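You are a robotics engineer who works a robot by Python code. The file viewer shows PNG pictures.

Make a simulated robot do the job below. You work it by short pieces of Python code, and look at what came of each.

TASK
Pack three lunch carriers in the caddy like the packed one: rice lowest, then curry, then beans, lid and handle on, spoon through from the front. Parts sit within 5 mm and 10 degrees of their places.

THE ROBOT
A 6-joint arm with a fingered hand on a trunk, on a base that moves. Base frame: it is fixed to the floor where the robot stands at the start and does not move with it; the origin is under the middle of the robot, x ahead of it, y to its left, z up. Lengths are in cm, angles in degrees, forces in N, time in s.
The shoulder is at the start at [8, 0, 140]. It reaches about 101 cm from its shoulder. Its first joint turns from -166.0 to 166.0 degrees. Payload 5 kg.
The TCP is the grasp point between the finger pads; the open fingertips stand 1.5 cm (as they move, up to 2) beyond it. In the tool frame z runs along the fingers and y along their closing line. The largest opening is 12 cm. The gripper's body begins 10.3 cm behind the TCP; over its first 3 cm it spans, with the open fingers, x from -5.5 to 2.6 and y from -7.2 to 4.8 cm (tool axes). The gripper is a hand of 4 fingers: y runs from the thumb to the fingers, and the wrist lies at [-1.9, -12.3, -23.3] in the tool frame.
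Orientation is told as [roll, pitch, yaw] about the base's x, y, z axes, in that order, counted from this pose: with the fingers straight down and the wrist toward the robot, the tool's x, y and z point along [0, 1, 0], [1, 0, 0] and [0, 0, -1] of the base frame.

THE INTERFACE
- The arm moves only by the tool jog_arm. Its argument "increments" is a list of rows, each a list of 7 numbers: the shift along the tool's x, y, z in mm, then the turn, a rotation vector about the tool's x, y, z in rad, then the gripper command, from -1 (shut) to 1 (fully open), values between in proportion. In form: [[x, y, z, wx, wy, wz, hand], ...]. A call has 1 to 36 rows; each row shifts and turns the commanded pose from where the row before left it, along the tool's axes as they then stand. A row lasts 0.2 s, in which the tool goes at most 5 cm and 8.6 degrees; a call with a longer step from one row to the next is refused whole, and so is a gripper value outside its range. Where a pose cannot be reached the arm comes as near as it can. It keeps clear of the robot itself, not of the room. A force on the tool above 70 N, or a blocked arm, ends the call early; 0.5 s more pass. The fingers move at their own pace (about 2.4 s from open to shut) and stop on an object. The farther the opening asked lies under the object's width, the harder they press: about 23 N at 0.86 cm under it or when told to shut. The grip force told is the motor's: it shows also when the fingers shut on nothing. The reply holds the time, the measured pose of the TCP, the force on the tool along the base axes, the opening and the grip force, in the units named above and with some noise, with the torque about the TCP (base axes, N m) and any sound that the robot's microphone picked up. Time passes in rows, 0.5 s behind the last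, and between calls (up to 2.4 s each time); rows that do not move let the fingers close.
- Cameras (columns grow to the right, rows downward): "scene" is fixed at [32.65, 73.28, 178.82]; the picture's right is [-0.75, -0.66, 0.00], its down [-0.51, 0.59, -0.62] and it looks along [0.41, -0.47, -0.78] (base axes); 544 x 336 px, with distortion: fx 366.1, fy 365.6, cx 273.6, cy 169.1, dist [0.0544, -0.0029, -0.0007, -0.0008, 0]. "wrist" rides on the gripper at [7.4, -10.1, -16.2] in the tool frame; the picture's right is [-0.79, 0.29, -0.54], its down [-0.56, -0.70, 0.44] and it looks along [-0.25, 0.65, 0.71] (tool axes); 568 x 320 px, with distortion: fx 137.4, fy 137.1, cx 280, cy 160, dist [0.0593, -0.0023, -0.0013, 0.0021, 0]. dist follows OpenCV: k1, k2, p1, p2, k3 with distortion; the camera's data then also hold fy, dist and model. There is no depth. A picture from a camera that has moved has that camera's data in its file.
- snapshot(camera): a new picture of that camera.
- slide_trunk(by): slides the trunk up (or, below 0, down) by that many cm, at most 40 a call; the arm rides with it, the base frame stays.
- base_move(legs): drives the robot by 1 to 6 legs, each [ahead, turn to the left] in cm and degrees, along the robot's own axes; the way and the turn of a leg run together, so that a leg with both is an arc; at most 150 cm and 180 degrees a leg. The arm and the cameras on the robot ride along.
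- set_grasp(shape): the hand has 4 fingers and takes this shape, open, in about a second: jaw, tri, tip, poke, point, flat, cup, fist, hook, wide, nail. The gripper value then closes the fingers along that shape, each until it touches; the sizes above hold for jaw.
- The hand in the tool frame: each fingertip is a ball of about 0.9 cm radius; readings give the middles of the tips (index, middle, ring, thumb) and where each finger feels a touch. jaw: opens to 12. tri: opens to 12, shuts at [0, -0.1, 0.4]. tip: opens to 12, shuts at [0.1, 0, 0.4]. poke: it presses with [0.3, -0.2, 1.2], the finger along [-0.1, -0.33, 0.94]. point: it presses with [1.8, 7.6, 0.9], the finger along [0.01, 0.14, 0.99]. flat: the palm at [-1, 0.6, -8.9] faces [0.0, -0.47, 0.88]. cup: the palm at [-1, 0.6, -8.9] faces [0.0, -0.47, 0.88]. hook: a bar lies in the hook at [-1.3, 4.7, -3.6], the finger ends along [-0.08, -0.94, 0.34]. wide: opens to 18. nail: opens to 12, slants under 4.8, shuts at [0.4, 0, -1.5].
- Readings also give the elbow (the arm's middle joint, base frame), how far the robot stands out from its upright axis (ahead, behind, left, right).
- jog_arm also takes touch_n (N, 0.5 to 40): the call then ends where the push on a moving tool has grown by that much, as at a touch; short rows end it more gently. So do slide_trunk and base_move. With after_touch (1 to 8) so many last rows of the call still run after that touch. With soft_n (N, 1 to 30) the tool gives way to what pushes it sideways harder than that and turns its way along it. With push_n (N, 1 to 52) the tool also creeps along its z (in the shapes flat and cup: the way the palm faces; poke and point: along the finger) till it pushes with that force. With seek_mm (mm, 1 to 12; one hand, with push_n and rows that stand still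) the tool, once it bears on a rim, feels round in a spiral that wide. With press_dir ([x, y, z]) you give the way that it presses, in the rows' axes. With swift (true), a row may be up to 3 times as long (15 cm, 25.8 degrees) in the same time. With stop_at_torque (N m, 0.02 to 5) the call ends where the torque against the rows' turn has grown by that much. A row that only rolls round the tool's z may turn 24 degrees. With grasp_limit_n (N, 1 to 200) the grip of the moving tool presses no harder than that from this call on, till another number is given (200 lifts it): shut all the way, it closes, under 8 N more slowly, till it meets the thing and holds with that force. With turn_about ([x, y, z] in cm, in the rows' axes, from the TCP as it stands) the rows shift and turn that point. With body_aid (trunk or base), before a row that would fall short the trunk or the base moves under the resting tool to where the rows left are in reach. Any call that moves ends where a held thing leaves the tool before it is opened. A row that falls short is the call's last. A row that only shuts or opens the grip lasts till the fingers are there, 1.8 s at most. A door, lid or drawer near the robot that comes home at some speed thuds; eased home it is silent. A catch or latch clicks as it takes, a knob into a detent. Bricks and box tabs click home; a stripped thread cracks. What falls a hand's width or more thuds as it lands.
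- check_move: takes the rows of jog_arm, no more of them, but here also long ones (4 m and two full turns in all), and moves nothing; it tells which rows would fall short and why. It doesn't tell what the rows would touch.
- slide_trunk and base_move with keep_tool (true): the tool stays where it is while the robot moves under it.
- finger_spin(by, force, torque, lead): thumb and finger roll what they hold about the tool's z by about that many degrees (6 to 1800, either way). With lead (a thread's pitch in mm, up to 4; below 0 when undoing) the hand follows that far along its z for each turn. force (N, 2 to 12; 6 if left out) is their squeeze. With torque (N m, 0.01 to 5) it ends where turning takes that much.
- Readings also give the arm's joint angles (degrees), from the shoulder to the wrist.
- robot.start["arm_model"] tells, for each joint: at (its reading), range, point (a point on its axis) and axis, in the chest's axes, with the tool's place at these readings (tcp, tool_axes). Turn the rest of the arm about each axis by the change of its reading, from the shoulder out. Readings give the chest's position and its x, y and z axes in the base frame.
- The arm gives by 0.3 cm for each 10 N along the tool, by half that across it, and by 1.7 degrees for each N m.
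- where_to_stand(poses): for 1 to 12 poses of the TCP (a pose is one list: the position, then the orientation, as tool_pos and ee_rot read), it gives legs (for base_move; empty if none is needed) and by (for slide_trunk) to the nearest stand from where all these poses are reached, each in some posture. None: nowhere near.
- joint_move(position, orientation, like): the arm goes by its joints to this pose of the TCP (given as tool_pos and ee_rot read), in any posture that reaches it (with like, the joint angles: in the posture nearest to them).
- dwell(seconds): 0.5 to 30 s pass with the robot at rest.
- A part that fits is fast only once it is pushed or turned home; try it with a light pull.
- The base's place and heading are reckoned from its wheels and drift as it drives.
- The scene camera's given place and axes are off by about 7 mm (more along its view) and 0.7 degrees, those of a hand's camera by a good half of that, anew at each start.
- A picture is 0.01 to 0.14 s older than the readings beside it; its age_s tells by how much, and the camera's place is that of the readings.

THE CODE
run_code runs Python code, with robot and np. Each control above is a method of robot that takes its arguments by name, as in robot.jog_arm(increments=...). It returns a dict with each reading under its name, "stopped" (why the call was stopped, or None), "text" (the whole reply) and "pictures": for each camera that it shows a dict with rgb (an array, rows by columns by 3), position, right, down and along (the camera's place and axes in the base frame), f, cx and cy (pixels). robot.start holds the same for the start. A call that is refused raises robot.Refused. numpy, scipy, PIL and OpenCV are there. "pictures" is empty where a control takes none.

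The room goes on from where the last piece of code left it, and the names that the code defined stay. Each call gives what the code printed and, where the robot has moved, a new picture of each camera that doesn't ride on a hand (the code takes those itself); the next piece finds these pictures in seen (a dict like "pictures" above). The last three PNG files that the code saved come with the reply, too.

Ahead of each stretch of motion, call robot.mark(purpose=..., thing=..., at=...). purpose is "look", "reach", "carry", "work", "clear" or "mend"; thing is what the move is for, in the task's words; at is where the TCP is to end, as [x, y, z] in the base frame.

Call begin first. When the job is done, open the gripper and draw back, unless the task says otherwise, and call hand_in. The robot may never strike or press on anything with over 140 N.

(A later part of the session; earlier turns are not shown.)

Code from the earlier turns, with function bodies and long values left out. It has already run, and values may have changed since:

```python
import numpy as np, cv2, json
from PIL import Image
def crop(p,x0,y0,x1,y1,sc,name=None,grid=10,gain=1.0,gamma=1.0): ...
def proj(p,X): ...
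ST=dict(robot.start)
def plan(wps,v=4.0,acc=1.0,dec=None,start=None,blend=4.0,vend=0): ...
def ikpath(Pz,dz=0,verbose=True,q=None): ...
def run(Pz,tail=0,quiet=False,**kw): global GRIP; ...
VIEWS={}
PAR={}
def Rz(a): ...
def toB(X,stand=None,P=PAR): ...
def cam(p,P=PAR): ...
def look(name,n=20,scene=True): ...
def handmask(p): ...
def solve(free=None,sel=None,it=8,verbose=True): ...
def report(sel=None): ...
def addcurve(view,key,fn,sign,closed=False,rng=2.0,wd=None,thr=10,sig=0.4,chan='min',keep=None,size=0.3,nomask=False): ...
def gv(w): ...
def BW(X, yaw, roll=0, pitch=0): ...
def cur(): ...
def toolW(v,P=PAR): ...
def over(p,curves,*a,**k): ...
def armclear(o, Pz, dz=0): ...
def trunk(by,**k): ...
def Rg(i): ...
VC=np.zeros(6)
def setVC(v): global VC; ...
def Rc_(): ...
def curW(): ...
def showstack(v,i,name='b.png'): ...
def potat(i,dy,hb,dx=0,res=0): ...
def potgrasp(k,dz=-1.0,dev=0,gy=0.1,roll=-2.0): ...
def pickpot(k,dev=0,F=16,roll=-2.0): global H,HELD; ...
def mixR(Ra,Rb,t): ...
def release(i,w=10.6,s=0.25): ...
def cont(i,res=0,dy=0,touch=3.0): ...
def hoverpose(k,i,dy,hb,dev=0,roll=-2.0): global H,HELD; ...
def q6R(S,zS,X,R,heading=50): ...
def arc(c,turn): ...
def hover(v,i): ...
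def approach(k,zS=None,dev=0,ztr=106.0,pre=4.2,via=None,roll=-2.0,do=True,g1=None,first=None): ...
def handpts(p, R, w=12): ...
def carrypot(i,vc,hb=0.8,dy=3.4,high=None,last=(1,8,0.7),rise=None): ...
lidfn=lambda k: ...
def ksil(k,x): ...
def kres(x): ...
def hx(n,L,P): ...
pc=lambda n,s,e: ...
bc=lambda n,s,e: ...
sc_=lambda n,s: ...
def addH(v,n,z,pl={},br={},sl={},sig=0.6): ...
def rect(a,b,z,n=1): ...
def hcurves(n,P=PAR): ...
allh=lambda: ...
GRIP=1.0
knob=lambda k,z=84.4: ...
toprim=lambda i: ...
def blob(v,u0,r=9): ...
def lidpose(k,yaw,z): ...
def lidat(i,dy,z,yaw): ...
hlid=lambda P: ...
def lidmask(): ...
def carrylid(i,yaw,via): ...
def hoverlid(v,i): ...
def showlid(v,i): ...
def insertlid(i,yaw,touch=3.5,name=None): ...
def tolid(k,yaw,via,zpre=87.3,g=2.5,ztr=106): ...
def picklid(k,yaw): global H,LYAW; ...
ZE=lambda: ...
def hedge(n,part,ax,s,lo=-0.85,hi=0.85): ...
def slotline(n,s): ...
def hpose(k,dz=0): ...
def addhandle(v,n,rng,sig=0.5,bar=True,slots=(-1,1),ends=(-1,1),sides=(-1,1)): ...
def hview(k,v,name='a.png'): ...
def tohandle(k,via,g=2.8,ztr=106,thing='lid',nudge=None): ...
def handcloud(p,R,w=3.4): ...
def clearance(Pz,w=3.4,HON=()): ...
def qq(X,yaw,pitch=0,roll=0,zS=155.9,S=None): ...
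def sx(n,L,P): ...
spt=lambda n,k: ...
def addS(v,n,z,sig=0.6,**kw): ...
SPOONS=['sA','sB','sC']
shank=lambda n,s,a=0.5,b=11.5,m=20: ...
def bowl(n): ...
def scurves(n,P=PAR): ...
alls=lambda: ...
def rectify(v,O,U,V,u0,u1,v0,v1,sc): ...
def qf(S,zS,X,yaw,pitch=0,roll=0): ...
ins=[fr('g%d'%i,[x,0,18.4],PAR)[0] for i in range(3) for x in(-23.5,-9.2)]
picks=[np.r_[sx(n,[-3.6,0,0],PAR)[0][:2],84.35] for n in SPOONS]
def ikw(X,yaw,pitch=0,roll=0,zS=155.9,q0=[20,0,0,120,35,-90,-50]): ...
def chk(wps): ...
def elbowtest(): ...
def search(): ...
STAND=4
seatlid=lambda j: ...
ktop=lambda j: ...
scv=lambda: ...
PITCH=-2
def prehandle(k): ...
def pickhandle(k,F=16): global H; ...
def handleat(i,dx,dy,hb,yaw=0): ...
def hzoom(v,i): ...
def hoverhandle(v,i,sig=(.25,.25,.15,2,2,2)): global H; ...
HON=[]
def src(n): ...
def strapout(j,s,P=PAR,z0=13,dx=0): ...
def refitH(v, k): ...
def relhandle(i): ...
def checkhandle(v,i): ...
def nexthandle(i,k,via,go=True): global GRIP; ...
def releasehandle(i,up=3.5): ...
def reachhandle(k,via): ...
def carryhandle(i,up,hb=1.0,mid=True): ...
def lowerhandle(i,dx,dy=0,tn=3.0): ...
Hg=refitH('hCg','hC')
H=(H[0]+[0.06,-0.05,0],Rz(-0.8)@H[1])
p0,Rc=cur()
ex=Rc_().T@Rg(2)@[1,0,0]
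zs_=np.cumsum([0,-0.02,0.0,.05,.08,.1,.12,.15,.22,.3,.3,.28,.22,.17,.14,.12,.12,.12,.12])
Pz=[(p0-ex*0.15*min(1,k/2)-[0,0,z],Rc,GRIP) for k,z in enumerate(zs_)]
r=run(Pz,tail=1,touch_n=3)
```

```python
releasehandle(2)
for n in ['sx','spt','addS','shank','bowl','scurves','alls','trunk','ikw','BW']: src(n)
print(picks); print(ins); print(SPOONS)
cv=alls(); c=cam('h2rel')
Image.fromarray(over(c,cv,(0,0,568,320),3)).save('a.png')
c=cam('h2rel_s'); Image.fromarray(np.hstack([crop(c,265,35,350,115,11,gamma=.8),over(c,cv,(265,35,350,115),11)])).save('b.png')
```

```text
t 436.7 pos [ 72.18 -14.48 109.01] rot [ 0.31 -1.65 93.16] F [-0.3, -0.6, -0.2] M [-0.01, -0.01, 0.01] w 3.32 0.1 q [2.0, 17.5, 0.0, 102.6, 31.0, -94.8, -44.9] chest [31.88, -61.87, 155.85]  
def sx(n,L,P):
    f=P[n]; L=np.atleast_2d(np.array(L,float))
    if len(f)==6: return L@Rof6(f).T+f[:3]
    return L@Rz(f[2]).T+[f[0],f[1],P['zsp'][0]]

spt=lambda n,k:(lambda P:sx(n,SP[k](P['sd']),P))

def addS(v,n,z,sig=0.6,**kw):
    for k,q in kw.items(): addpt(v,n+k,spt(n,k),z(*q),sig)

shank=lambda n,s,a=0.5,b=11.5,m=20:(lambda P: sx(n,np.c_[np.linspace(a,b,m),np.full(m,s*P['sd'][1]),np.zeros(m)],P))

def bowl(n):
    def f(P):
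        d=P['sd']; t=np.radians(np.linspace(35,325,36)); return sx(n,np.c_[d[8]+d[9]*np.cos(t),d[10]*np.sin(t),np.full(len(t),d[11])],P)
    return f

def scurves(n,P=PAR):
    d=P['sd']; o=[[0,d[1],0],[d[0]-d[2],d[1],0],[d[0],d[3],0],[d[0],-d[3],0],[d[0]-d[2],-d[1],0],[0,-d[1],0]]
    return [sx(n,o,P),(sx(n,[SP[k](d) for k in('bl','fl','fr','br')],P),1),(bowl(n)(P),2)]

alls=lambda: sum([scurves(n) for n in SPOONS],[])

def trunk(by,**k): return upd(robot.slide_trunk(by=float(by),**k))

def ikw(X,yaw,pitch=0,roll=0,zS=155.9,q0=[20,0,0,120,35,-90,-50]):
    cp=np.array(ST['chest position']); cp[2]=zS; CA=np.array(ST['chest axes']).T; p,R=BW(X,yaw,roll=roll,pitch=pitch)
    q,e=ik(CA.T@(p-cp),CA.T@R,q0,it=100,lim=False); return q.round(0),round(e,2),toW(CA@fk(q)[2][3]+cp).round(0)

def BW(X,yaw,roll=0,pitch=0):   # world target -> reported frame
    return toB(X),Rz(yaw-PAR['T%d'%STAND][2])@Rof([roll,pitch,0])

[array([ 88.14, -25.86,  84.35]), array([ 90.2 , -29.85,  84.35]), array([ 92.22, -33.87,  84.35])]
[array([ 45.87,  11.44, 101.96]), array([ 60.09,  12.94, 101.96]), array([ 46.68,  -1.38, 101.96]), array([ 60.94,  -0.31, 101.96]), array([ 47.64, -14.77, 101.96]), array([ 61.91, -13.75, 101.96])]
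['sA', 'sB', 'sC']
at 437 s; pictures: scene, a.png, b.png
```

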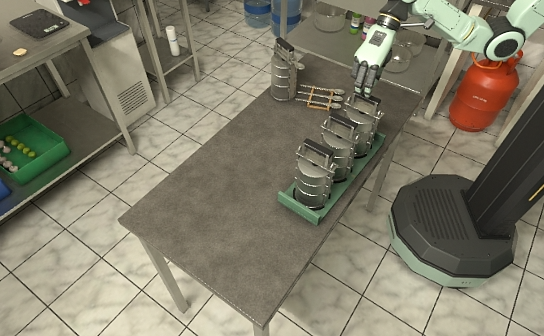

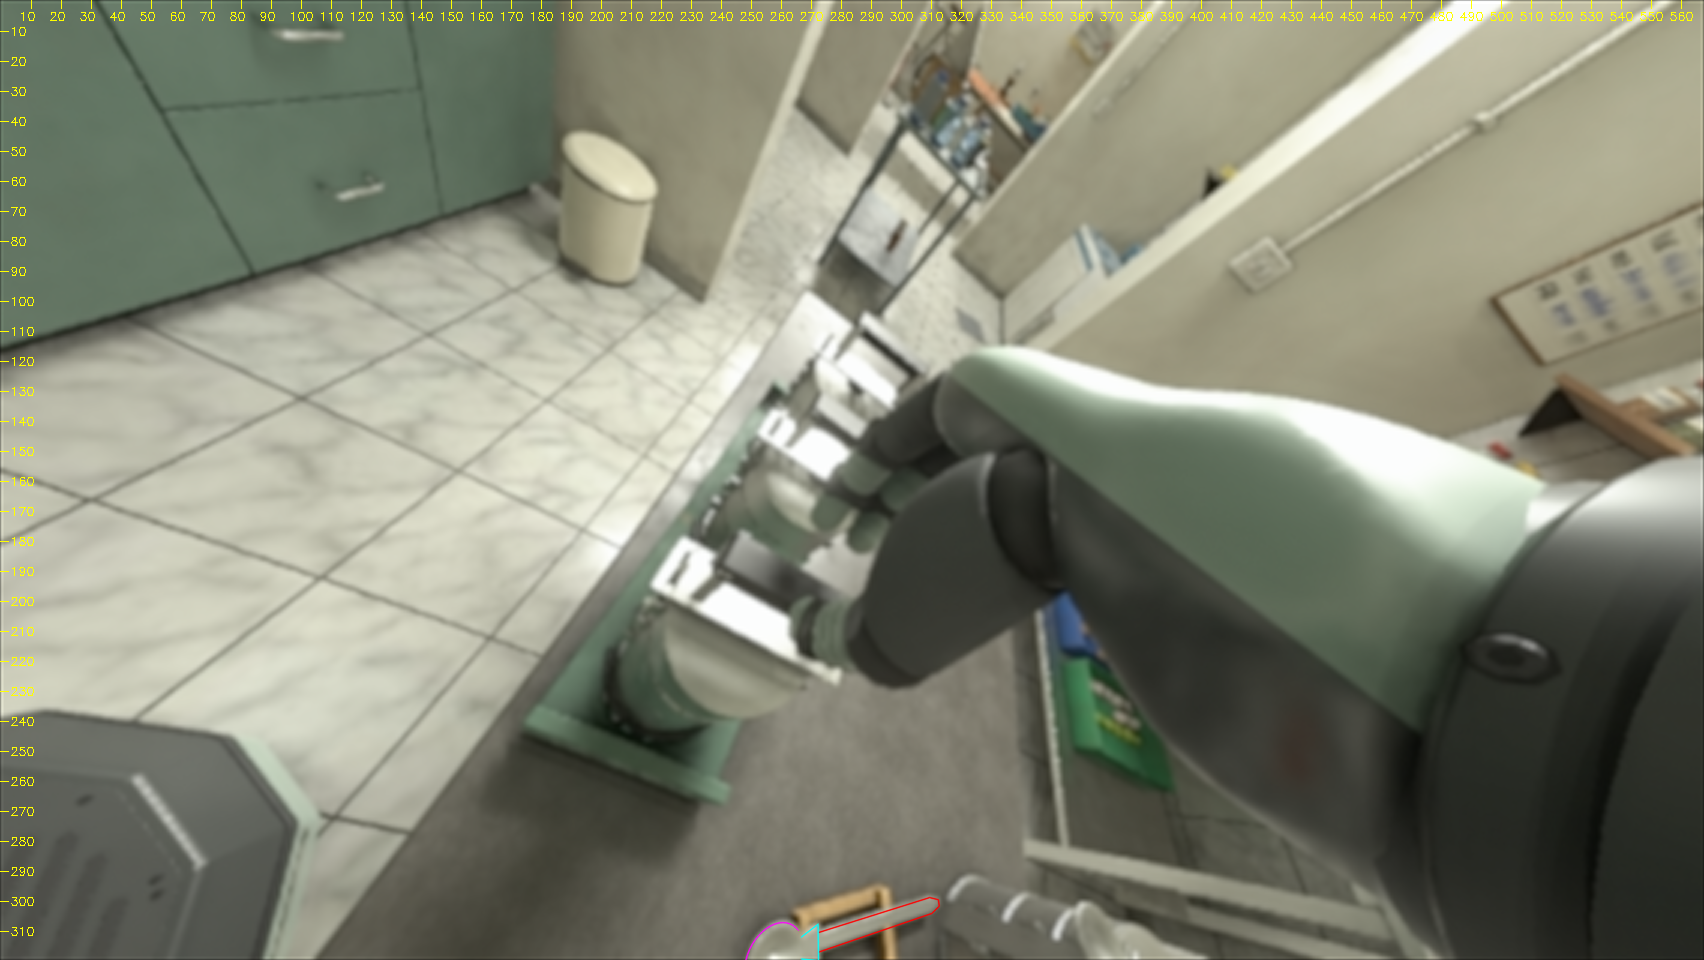

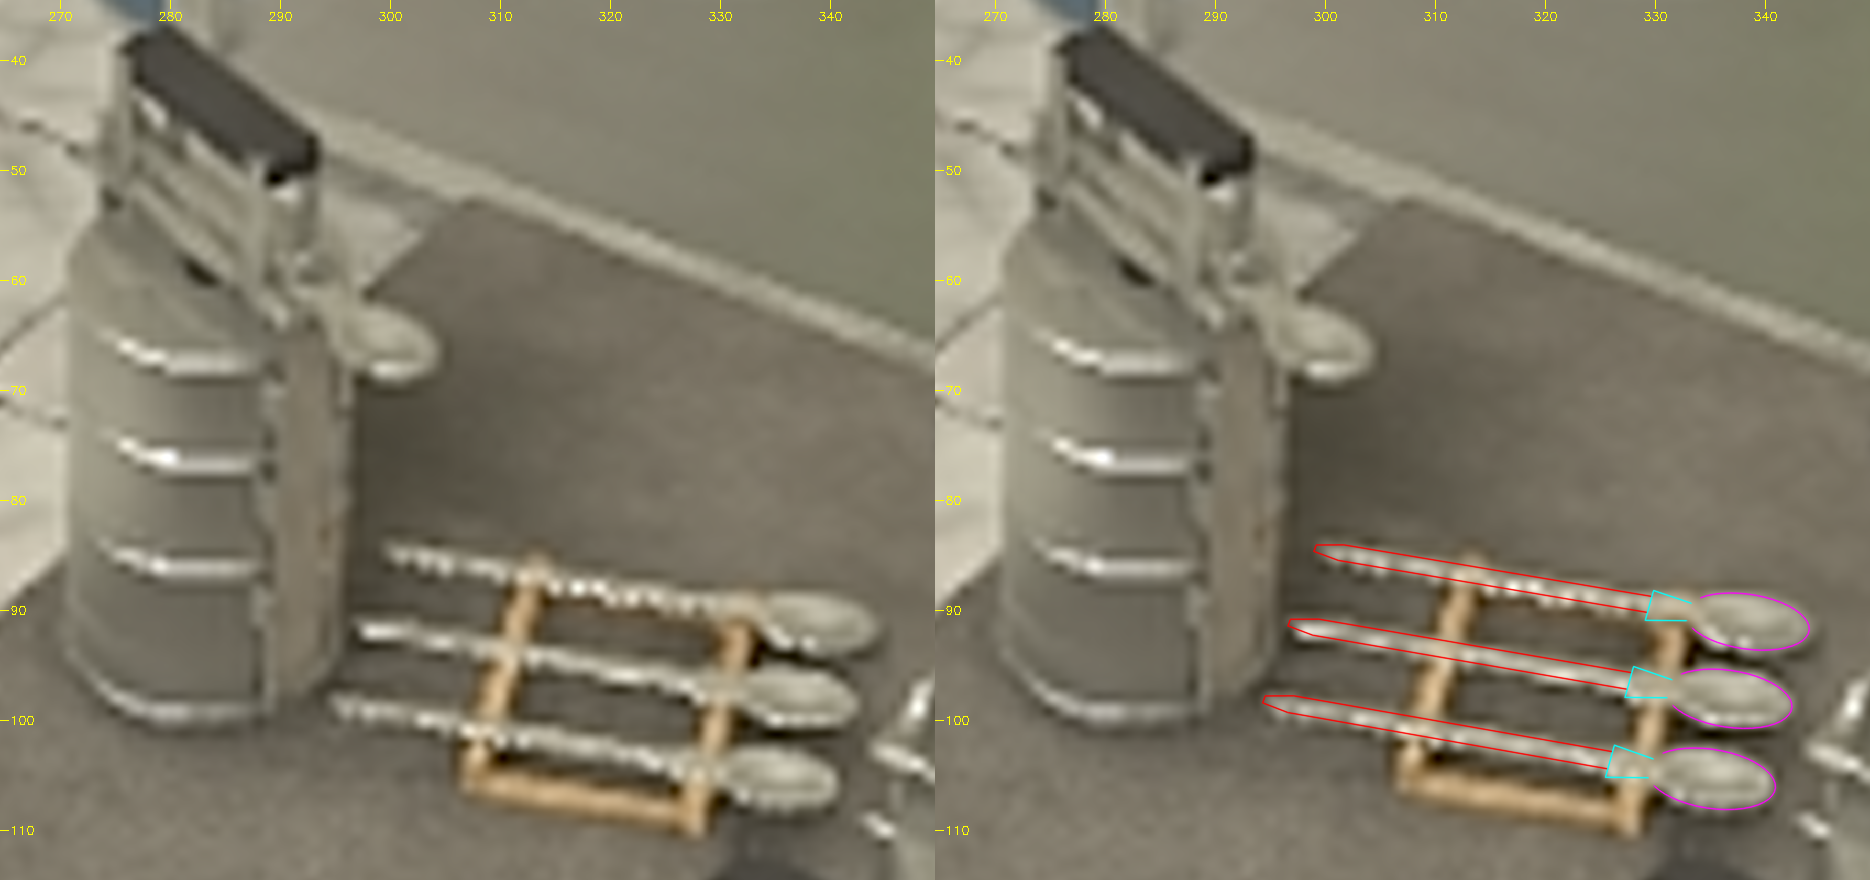

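```python
f=PAR['sB']; O=np.r_[f[:2],PAR['zsp'][0]]; U=Rz(f[2])@[1,0,0]; V=Rz(f[2])@[0,1,0]
for v in('lApre','lAg','lBpre','lBg','hApre','hAg','hBpre','hCpre','hCg','st4'):
    c=cam(v); d=c['position']-O; print(v,np.round([d@U,d@V,d[2]],1),proj(c,O-3*U)[0].round(0))
ims=[rectify(v,O,U,V,-8,9,-8,8,36) for v in('lApre','lAg','lBg','hAg','hCpre','hCg')]
Image.fromarray(np.vstack([np.hstack(ims[:3]),np.hstack(ims[3:])])).save('a.png')
```

```text
lApre [-7.6 -9.5 18.9] [ 98. 162.]
lAg [-7.4 -9.5 16.3] [ 83. 148.]
lBpre [-24.8  -4.9  22.4] [227. 116.]
lBg [-24.9  -5.1  16.3] [234.  92.]
hApre [-22.4   1.2  21.6] [308. 290.]
hAg [-22.4   0.9  18.6] [322. 296.]
hBpre [-31.9  -1.4  21.7] [337. 238.]
hCpre [-29.3  -9.6  21.3] [325. 207.]
hCg [-29.4  -9.6  18.6] [337. 203.]
st4 [-25.9  18.8  38.9] [294. 257.]
at 437 s; pictures: a.png
```

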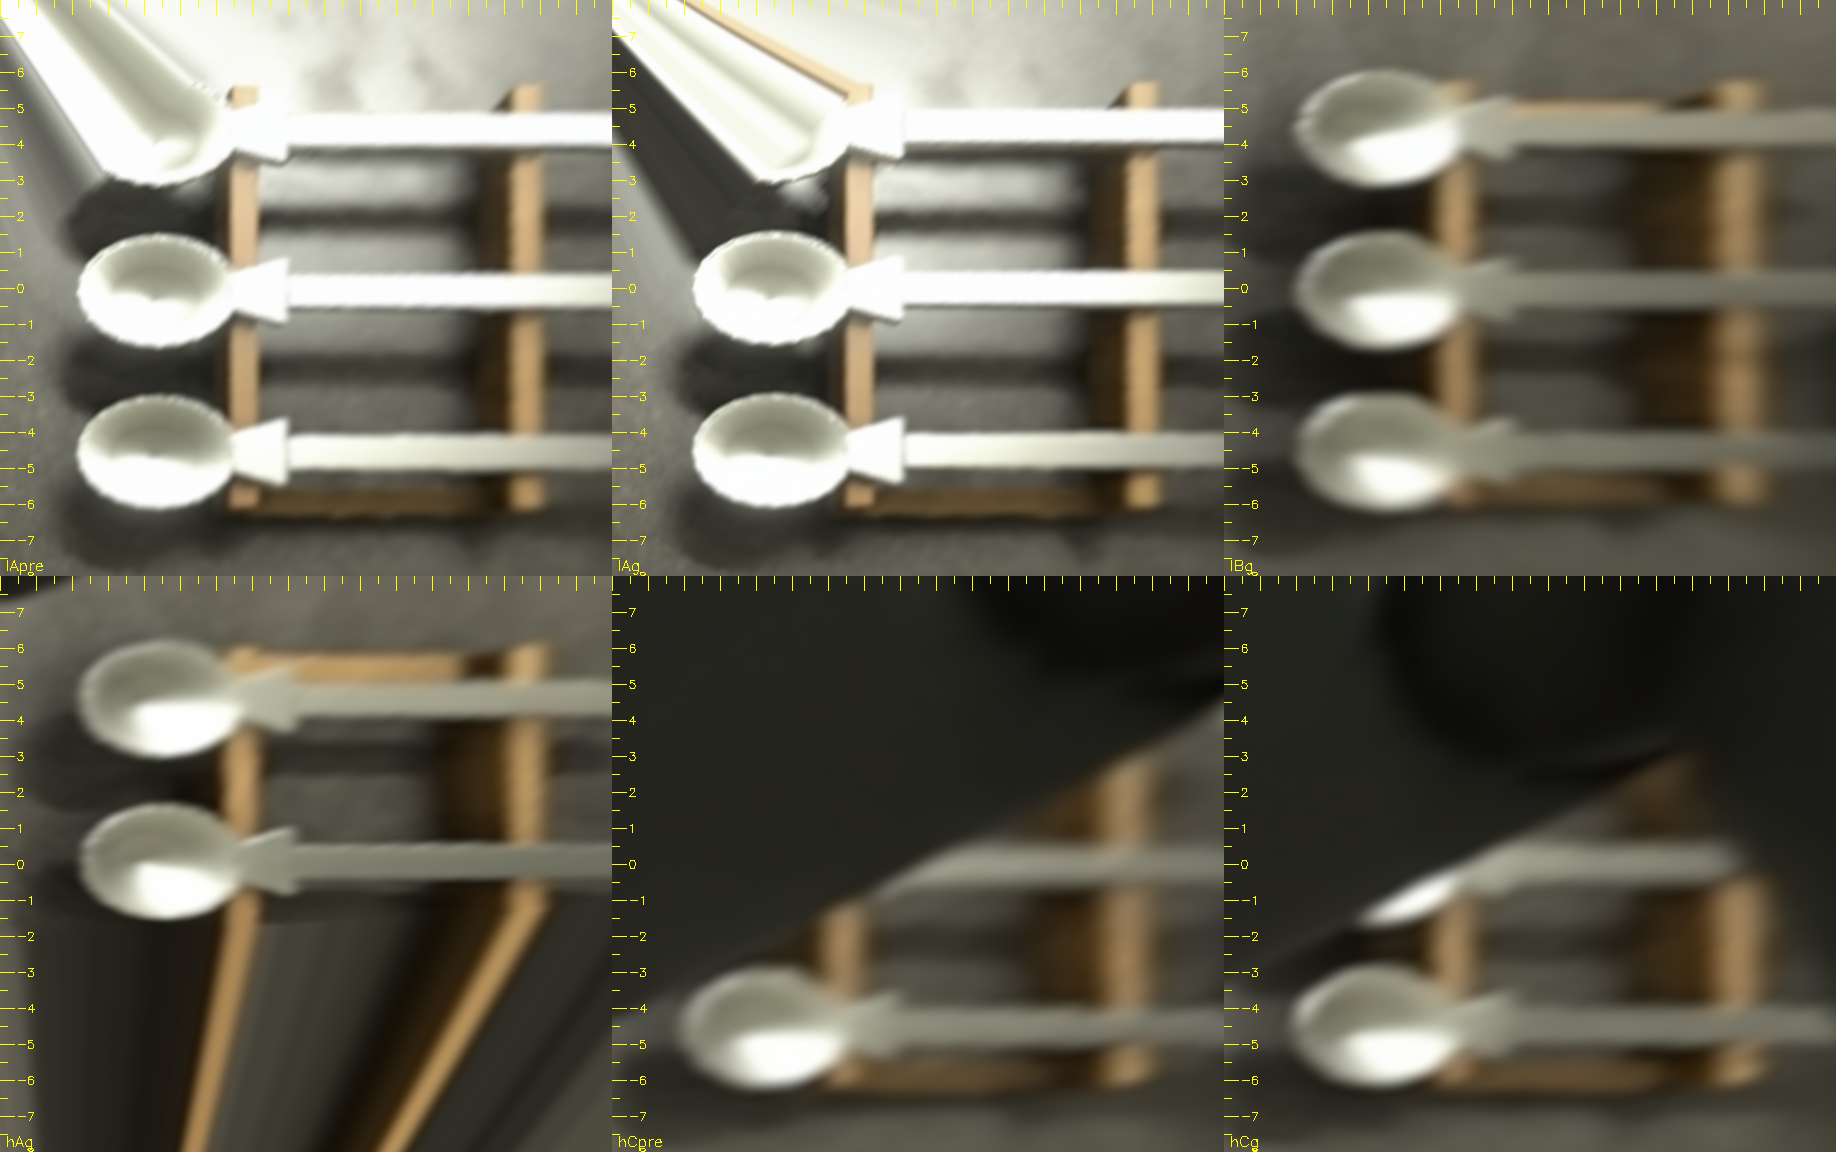

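```python
print(robot.start['arm_model'])
for zS in(155.85,151,148,145):
    print('zS',zS)
    for X,yaw in[(picks[2],119),(picks[1],119),(picks[0],116),([85,-28,98],110),([78,-22,108.5],105),([66,-8,108.5],100),([52,6,108],96),(ins[0],96),(ins[1],96),(ins[2],94),(ins[4],94),(ins[5],94),([60,-27,96],100),([51,-24,100],95),([48,-13,107],94)]:
        print('  ',np.round(X,0),yaw,*ikw(np.array(X,float),yaw,pitch=0,zS=zS))
```

```text
{'at': [31.51, 13.5, 0.0, 136.02, 20.36, -115.17, -17.05], 'range': [[-164.0, 164.0], [-66.0, 124.0], [0.0, 0.0], [2.0, 147.0], [-164.0, 164.0], [-115.0, 115.0], [-172.0, 172.0]], 'point': [[7.99, 0.01, 10.51], [7.99, 0.01, 0.01], [10.42, -1.48, -11.87], [19.3, -6.93, -38.68], [26.85, -11.55, -31.27], [36.84, -17.68, -11.35], [41.07, -17.69, -16.93]], 'axis': [[0.0001, -0.0001, -1.0], [-0.5227, -0.8525, 0.0], [0.0, 0.0, 0.0], [-0.5227, -0.8525, 0.0], [0.4324, -0.2651, 0.8618], [-0.2343, -0.956, -0.1765], [0.6042, -0.001, -0.7969]], 'slides': [False, False, False, False, False, False, False], 'tcp': [49.21, -15.76, -34.61], 'tool_axes': [[0.0008, 1.0, -0.0007], [1.0, -0.0007, 0.003], [0.003, -0.0007, -1.0]]}
zS 155.85
   [ 92. -34.  84.] 119 [  30.   39.    0.   29.   33.  -82. -116.] 4.65 [ 65. -50. 127.]
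   [ 90. -30.  84.] 119 [  26.   39.    0.   28.   34.  -79. -114.] 3.91 [ 65. -48. 127.]
   [ 88. -26.  84.] 116 [  22.   39.    0.   28.   36.  -75. -109.] 2.85 [ 64. -46. 127.]
   [ 85 -28  98] 110 [ 24.  28.   0.  68.  37. -97. -89.] 0.0 [ 58. -49. 122.]
   [ 78. -22. 108.] 105 [  15.   22.    0.   95.   38. -105.  -65.] 0.0 [ 54. -47. 120.]
   [ 66.  -8. 108.] 100 [ -6.  19.   0. 100.  29. -94. -44.] 0.01 [ 49. -43. 119.]
   [ 52   6 108] 96 [-29.  24.   0.  91.  16. -81. -24.] 0.0 [ 44. -36. 120.]
   [ 46.  11. 102.] 96 [-37.  27.   0.  75.  12. -68. -19.] 0.0 [ 42. -34. 121.]
   [ 60.  13. 102.] 96 [-24.  38.   0.  57.  20. -64. -35.] 0.0 [ 49. -30. 126.]
   [ 47.  -1. 102.] 94 [-33.  10.   0. 102.  13. -77. -20.] 0.0 [ 40. -45. 116.]
   [ 48. -15. 102.] 94 [-24.  -7.   0. 121.  17. -81. -27.] 0.0 [ 37. -56. 115.]
   [ 62. -14. 102.] 94 [ -6.   5.   0. 107.  26. -86. -43.] 0.0 [ 42. -50. 116.]
   [ 60 -27  96] 100 [  9.  -8.   0. 112.  34. -88. -65.] 0.0 [ 35. -57. 115.]
   [ 51 -24 100] 95 [ -8. -16.   0. 126.  26. -83. -43.] 0.01 [ 32. -61. 116.]
   [ 48 -13 107] 94 [-25.  -2.   0. 125.  17. -89. -24.] 0.0 [ 38. -53. 115.]
zS 151
   [ 92. -34.  84.] 119 [  30.   42.    0.   30.   34.  -85. -115.] 2.08 [ 67. -50. 123.]
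   [ 90. -30.  84.] 119 [  26.   50.    0.   13.   36.  -76. -118.] 1.97 [ 69. -47. 128.]
   [ 88. -26.  84.] 116 [  22.   49.    0.   12.   39.  -72. -114.] 0.03 [ 69. -45. 127.]
   [ 85 -28  98] 110 [  24.   28.    0.   76.   38. -103.  -84.] 0.0 [ 59. -49. 117.]
   [ 78. -22. 108.] 105 [  15.   25.    0.   99.   39. -111.  -60.] 0.0 [ 56. -46. 116.]
   [ 66.  -8. 108.] 100 [  -6.   22.    0.  104.   29. -100.  -41.] 0.0 [ 50. -42. 115.]
   [ 52   6 108] 96 [-29.  27.   0.  95.  15. -88. -22.] 0.0 [ 45. -35. 116.]
   [ 46.  11. 102.] 96 [-37.  29.   0.  82.  11. -75. -18.] 0.0 [ 42. -33. 117.]
   [ 60.  13. 102.] 96 [-24.  38.   0.  65.  19. -71. -32.] 0.0 [ 49. -30. 121.]
   [ 47.  -1. 102.] 94 [-33.  12.   0. 107.  12. -84. -18.] 0.0 [ 41. -44. 112.]
   [ 48. -15. 102.] 94 [-24.  -4.   0. 127.  17. -89. -24.] 0.0 [ 37. -55. 110.]
   [ 62. -14. 102.] 94 [ -6.   8.   0. 113.  26. -93. -39.] 0.0 [ 43. -49. 111.]
   [ 60 -27  96] 100 [  9.  -7.   0. 119.  34. -95. -60.] 0.0 [ 36. -56. 110.]
   [ 51 -24 100] 95 [ -8. -14.   0. 132.  26. -91. -39.] 0.01 [ 33. -60. 111.]
   [ 48 -13 107] 94 [-25.   2.   0. 130.  17. -98. -21.] 0.0 [ 39. -51. 110.]
zS 148
   [ 92. -34.  84.] 119 [  30.   55.    0.    5.   36.  -76. -122.] 0.48 [ 72. -49. 128.]
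   [ 90. -30.  84.] 119 [  26.   46.    0.   24.   36.  -83. -113.] 0.0 [ 68. -47. 123.]
   [ 88. -26.  84.] 116 [  22.   40.    0.   36.   37.  -84. -104.] 0.0 [ 65. -46. 119.]
   [ 85 -28  98] 110 [  24.   29.    0.   80.   39. -106.  -81.] 0.0 [ 59. -49. 114.]
   [ 78. -22. 108.] 105 [  15.   27.    0.  101.   40. -114.  -57.] 0.0 [ 57. -46. 114.]
   [ 66.  -8. 108.] 100 [  -6.   24.    0.  106.   30. -104.  -38.] 0.0 [ 51. -41. 113.]
   [ 52   6 108] 96 [-29.  29.   0.  98.  15. -92. -21.] 0.0 [ 45. -34. 114.]
   [ 46.  11. 102.] 96 [-37.  30.   0.  85.  11. -79. -17.] 0.0 [ 42. -32. 115.]
   [ 60.  13. 102.] 96 [-24.  39.   0.  68.  19. -75. -31.] 0.0 [ 49. -30. 119.]
   [ 47.  -1. 102.] 94 [-33.  14.   0. 110.  12. -89. -17.] 0.0 [ 41. -43. 109.]
   [ 48. -15. 102.] 94 [-24.  -2.   0. 130.  17. -95. -23.] 0.0 [ 38. -53. 107.]
   [ 62. -14. 102.] 94 [ -6.  10.   0. 116.  26. -98. -37.] 0.0 [ 44. -48. 109.]
   [ 60 -27  96] 100 [   9.   -6.    0.  123.   35. -100.  -57.] 0.0 [ 37. -56. 107.]
   [ 51 -24 100] 95 [ -8. -12.   0. 136.  26. -96. -37.] 0.01 [ 34. -59. 107.]
   [ 48 -13 107] 94 [ -25.    5.    0.  132.   17. -103.  -19.] 0.0 [ 40. -49. 108.]
zS 145
   [ 92. -34.  84.] 119 [  30.   46.    0.   31.   35.  -90. -113.] 0.0 [ 68. -50. 119.]
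   [ 90. -30.  84.] 119 [  26.   42.    0.   38.   36.  -91. -107.] 0.0 [ 66. -48. 117.]
   [ 88. -26.  84.] 116 [  22.   38.    0.   46.   37.  -90. -100.] 0.0 [ 64. -47. 115.]
   [ 85 -28  98] 110 [  24.   30.    0.   83.   40. -110.  -78.] 0.01 [ 60. -49. 112.]
   [ 78. -22. 108.] 105 [  15.   30.    0.  103.   42. -117.  -54.] 0.0 [ 58. -45. 112.]
   [ 66.  -8. 108.] 100 [  -6.   27.    0.  108.   30. -108.  -36.] 0.0 [ 52. -39. 110.]
   [ 52   6 108] 96 [-29.  31.   0.  99.  16. -96. -20.] 0.0 [ 45. -33. 112.]
   [ 46.  11. 102.] 96 [-37.  31.   0.  87.  11. -83. -16.] 0.0 [ 42. -32. 112.]
   [ 60.  13. 102.] 96 [-24.  40.   0.  72.  18. -79. -29.] 0.0 [ 49. -29. 116.]
   [ 47.  -1. 102.] 94 [-33.  16.   0. 113.  12. -94. -16.] 0.0 [ 41. -41. 107.]
   [ 48. -15. 102.] 94 [ -24.    1.    0.  133.   17. -100.  -21.] 0.0 [ 39. -51. 104.]
   [ 62. -14. 102.] 94 [  -6.   12.    0.  119.   27. -102.  -35.] 0.0 [ 45. -47. 106.]
   [ 60 -27  96] 100 [   9.   -4.    0.  127.   35. -104.  -54.] 0.0 [ 38. -55. 104.]
   [ 51 -24 100] 95 [  -8.   -9.    0.  140.   26. -102.  -34.] 0.01 [ 35. -57. 104.]
   [ 48 -13 107] 94 [ -25.    9.    0.  135.   18. -109.  -17.] 0.0 [ 41. -46. 105.]
at 437 s; pictures: none, as the robot has not moved
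```

```python
ZS=83.82
def spose(k,dy=0,dz=0,dyaw=3,dx=0):
    f=PAR[k]; p,R=BW([0,0,0],90+f[2]+dyaw,roll=0,pitch=PITCH); Rw=Rz(PAR['T%d'%STAND][2])@R
    X=np.r_[f[:2],ZS+dz]+Rz(f[2])@[PAR['sd'][8]+dx,dy,0]
    return toB(X-Rw@[0,-0.1,0.4])-VC[:3],R
def prespoon(k,v=None):
    v=v or k+'pre'; look(v); VIEWS[v]['mask']=handmask(None)|lidmask(); PAR['v_'+v][:]=VC
    for rng in(2.2,1.2):
        for n in SPOONS:
            addcurve(v,n+'bowl',bowl(n),0,rng=rng,chan='min',thr=20,sig=0.7)
            for s in(-1,1): addcurve(v,n+'sh%d'%s,shank(n,s),0,rng=rng,chan='min',thr=15,sig=0.7)
        solve(['v_'+v],verbose=rng==1.2)
    setVC(v); report(lambda q:q[0]==v); sview(v)
def sview(v,cv=None,name='a.png'):
    cv=alls() if cv is None else cv; bx=(225,140,385,275)
    Image.fromarray(np.hstack([crop(cam(v),*bx,6,gamma=.8),over(cam(v),cv,bx,6)])).save(name)
p0,Rc=cur(); DT=12.3; p2,R2=spose('sC',-1.3,3.3+DT,1.5); g=gv(5.6)
Pz=plan([(p0+[6,-7,0.3],mixR(Rc,R2,0.3),gv(4.2),6),(p2,R2,g)],v=4.5,acc=0.9,dec=0.7)
o=ikpath(Pz); cl=clearance(Pz,5,HON); print(armclear(o,Pz),cl,p2); assert o[:,7].max()<0.2 and cl.min()>1.5
robot.mark(purpose='reach',thing='spoon',at=spose('sC',-1)[0].round(1).tolist())
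run(Pz); trunk(-DT); prespoon('sC')
```

```text
rows 13 ikerr 0.00 qmin [   2.   17.    0.   43.   31. -104. -107.] qmax [ 32.  43.   0. 103.  40. -95. -45.] dq 8.0 elbow zmin [ 50. -47. 118.]
(np.float64(31.1), array([ 49., -45., 118.])) [ 2.4  2.5  2.2  2.2  2.2  3.6  5.8  9.  11.9 14.4 16.5 17.9 18.8 19.1] [ 93.81 -36.71  99.83]
t 439.5 pos [ 93.88 -37.03  99.86] rot [  0.3   -2.2  117.21] F [1.2, 0.1, -0.7] M [0.0, 0.03, -0.02] w 5.57 0.1 q [32.3, 43.4, 0.0, 42.4, 37.1, -98.8, -107.6] chest [31.88, -61.91, 155.85]  
t 441.5 pos [ 93.95 -36.95  87.72] rot [  0.16  -2.08 117.24] F [-0.1, -0.6, 0.7] M [-0.02, -0.02, 0.0] w 5.57 0.0 q [32.3, 43.2, 0.0, 42.8, 37.0, -98.9, -107.4] chest [31.81, -62.06, 143.69]  
v_sCpre [-0.11  0.02  0.01 -0.    0.    0.09] +- [0.03 0.04 0.04 0.1  0.1  0.09]
('sCpre', 'sAbowl') 10 med 0.57 rms 0.50 
('sCpre', 'sBbowl') 5 med 0.25 rms 0.30 
('sCpre', 'sCbowl') 11 med 0.23 rms 0.32 
('sCpre', 'sCsh-1') 6 med 0.14 rms 0.27 
('sCpre', 'sCsh1') 4 med 0.08 rms 0.09
at 442 s; pictures: scene, a.png
```

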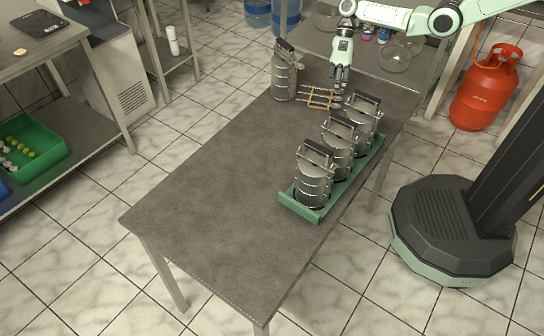

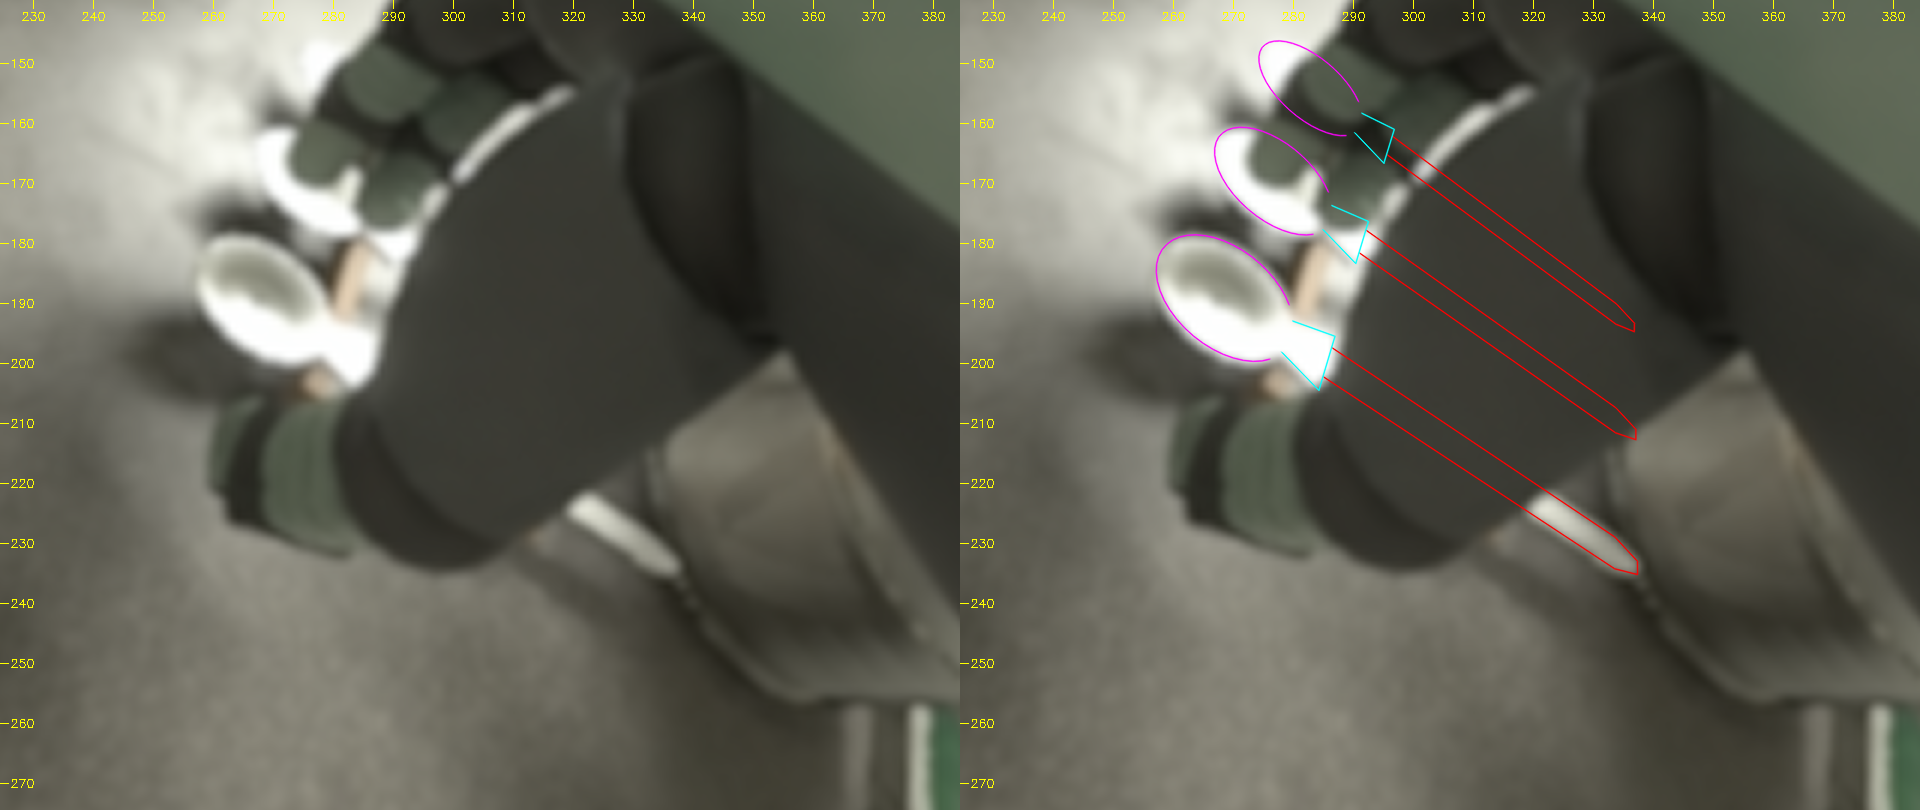

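```python
def tipsW(v=None):
    t,R=curW() if v is None else toolW(v); F=np.array((ST if v is None else VIEWS[v]['st'])['fingertips'])[[0,1,3]]
    return t+F@R.T
def inspoon(k,X): f=PAR[k]; return ((np.atleast_2d(X)-np.r_[f[:2],ZS])@Rz(f[2])-[PAR['sd'][8],0,0]).round(2)
def balls(v,X,r=0.9):
    c=cam(v); out=[]
    for x in X:
        d=x-c['position']; d/=np.linalg.norm(d); a=np.cross(d,[0,0,1.]); a/=np.linalg.norm(a); b=np.cross(d,a); t=np.linspace(0,2*np.pi,30)[:,None]
        out.append((x+r*(np.cos(t)*a+np.sin(t)*b),3))
    return out
def sview2(v,k):
    X=tipsW(v); print(inspoon(k,X)); bx=(245,145,310,235)
    a=np.hstack([crop(cam(v),*bx,10,gamma=.8),over(cam(v),alls()+balls(v,X),bx,10)]); Image.fromarray(a).save('a.png')
    bx=(316,66,360,112); Image.fromarray(np.hstack([crop(cam(v+'_s'),*bx,20,gamma=.8),over(cam(v+'_s'),alls()+balls(v+'_s',X),bx,20)])).save('b.png')
print(ST['fingertips']); sview2('sCpre','sC')
```

```text
[[1.22, 3.73, 0.46], [-1.14, 3.72, 0.4], [-3.36, -0.83, -6.57], [-0.02, -3.74, 0.3]]
[[-1.46  2.16  3.59]
 [ 0.9   2.21  3.64]
 [-0.03 -5.27  3.48]]
at 442 s; pictures: a.png, b.png
```

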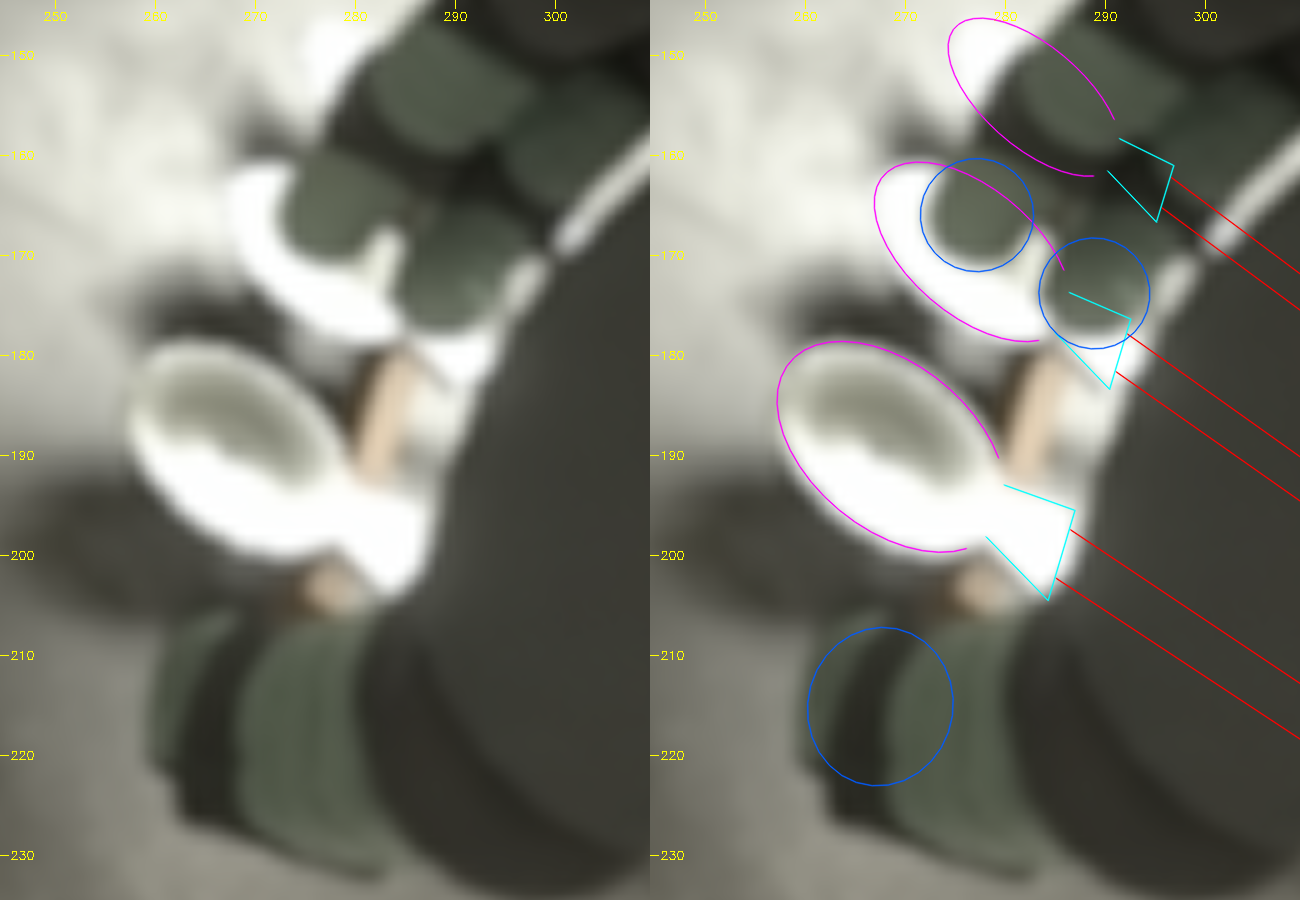

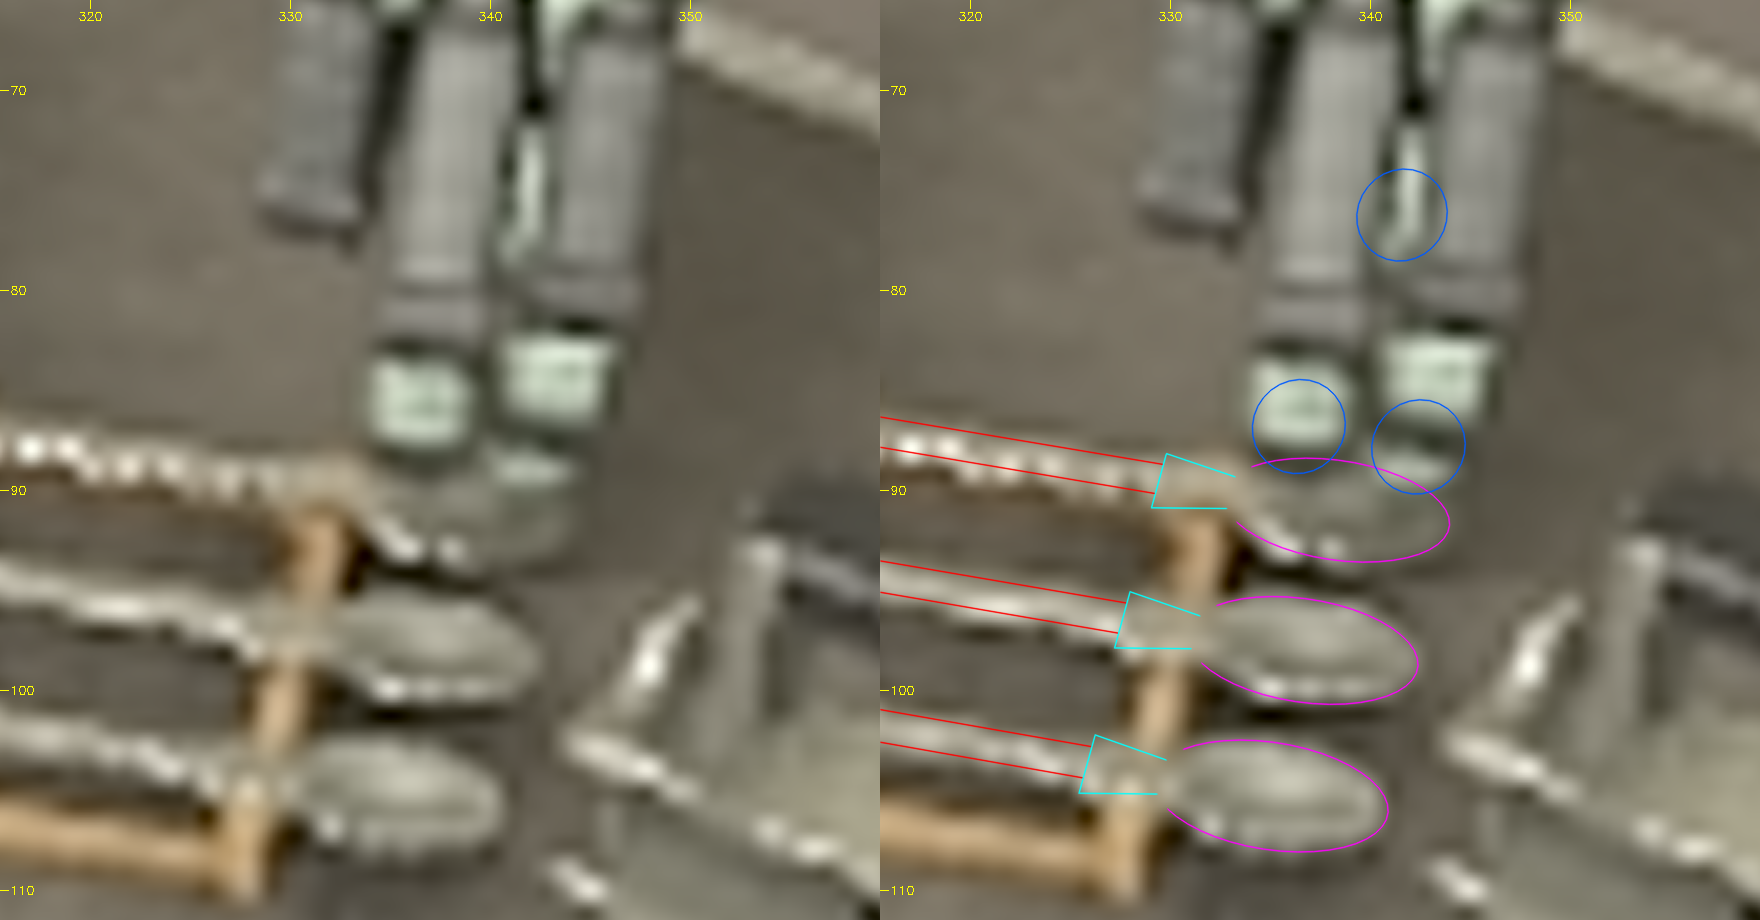

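```python
def shiftS(k,d): return Rc_().T@Rz(PAR[k][2])@np.array(d,float)
def sweep(k,h=0.58,yf=2.18,xf=-0.2):
    p0,Rc=cur(); F=inspoon(k,tipsW()); m=F[:2].mean(0); d=shiftS(k,[xf-m[0],yf-m[1],h-m[2]]); print(d)
    Pz=plan([(p0+d,Rc,None)],v=1.0,acc=0.5,dec=0.3); Pz+=[(p0+d,Rc,gv(w)) for w in(4.9,4.2,3.5)]
    r=run(Pz,touch_n=4); print(r['fingertips'])
sweep('sC'); look('sCsw'); PAR['v_sCsw'][:]=VC; sview2('sCsw','sC')
```

```text
[ 0.07  0.03 -3.03]
t 445.1 pos [ 93.88 -36.94  84.52] rot [  0.2   -2.07 117.32] F [-0.1, -0.5, -0.1] M [0.01, 0.0, 0.0] w 3.55 0.0 q [32.3, 45.9, 0.0, 32.2, 36.5, -92.6, -112.2] chest [31.84, -62.05, 143.68]  
    {'mean force': [0.07, -0.08, -0.12]}
[[1.11, 2.72, 0.53], [-1.03, 2.6, 0.55], [-3.2, -0.83, -6.54], [0.01, -2.71, 0.31]]
[[-1.38  1.2   0.29]
 [ 0.77  1.14  0.26]
 [-0.13 -4.2   0.31]]
at 445 s; pictures: scene, a.png, b.png
```

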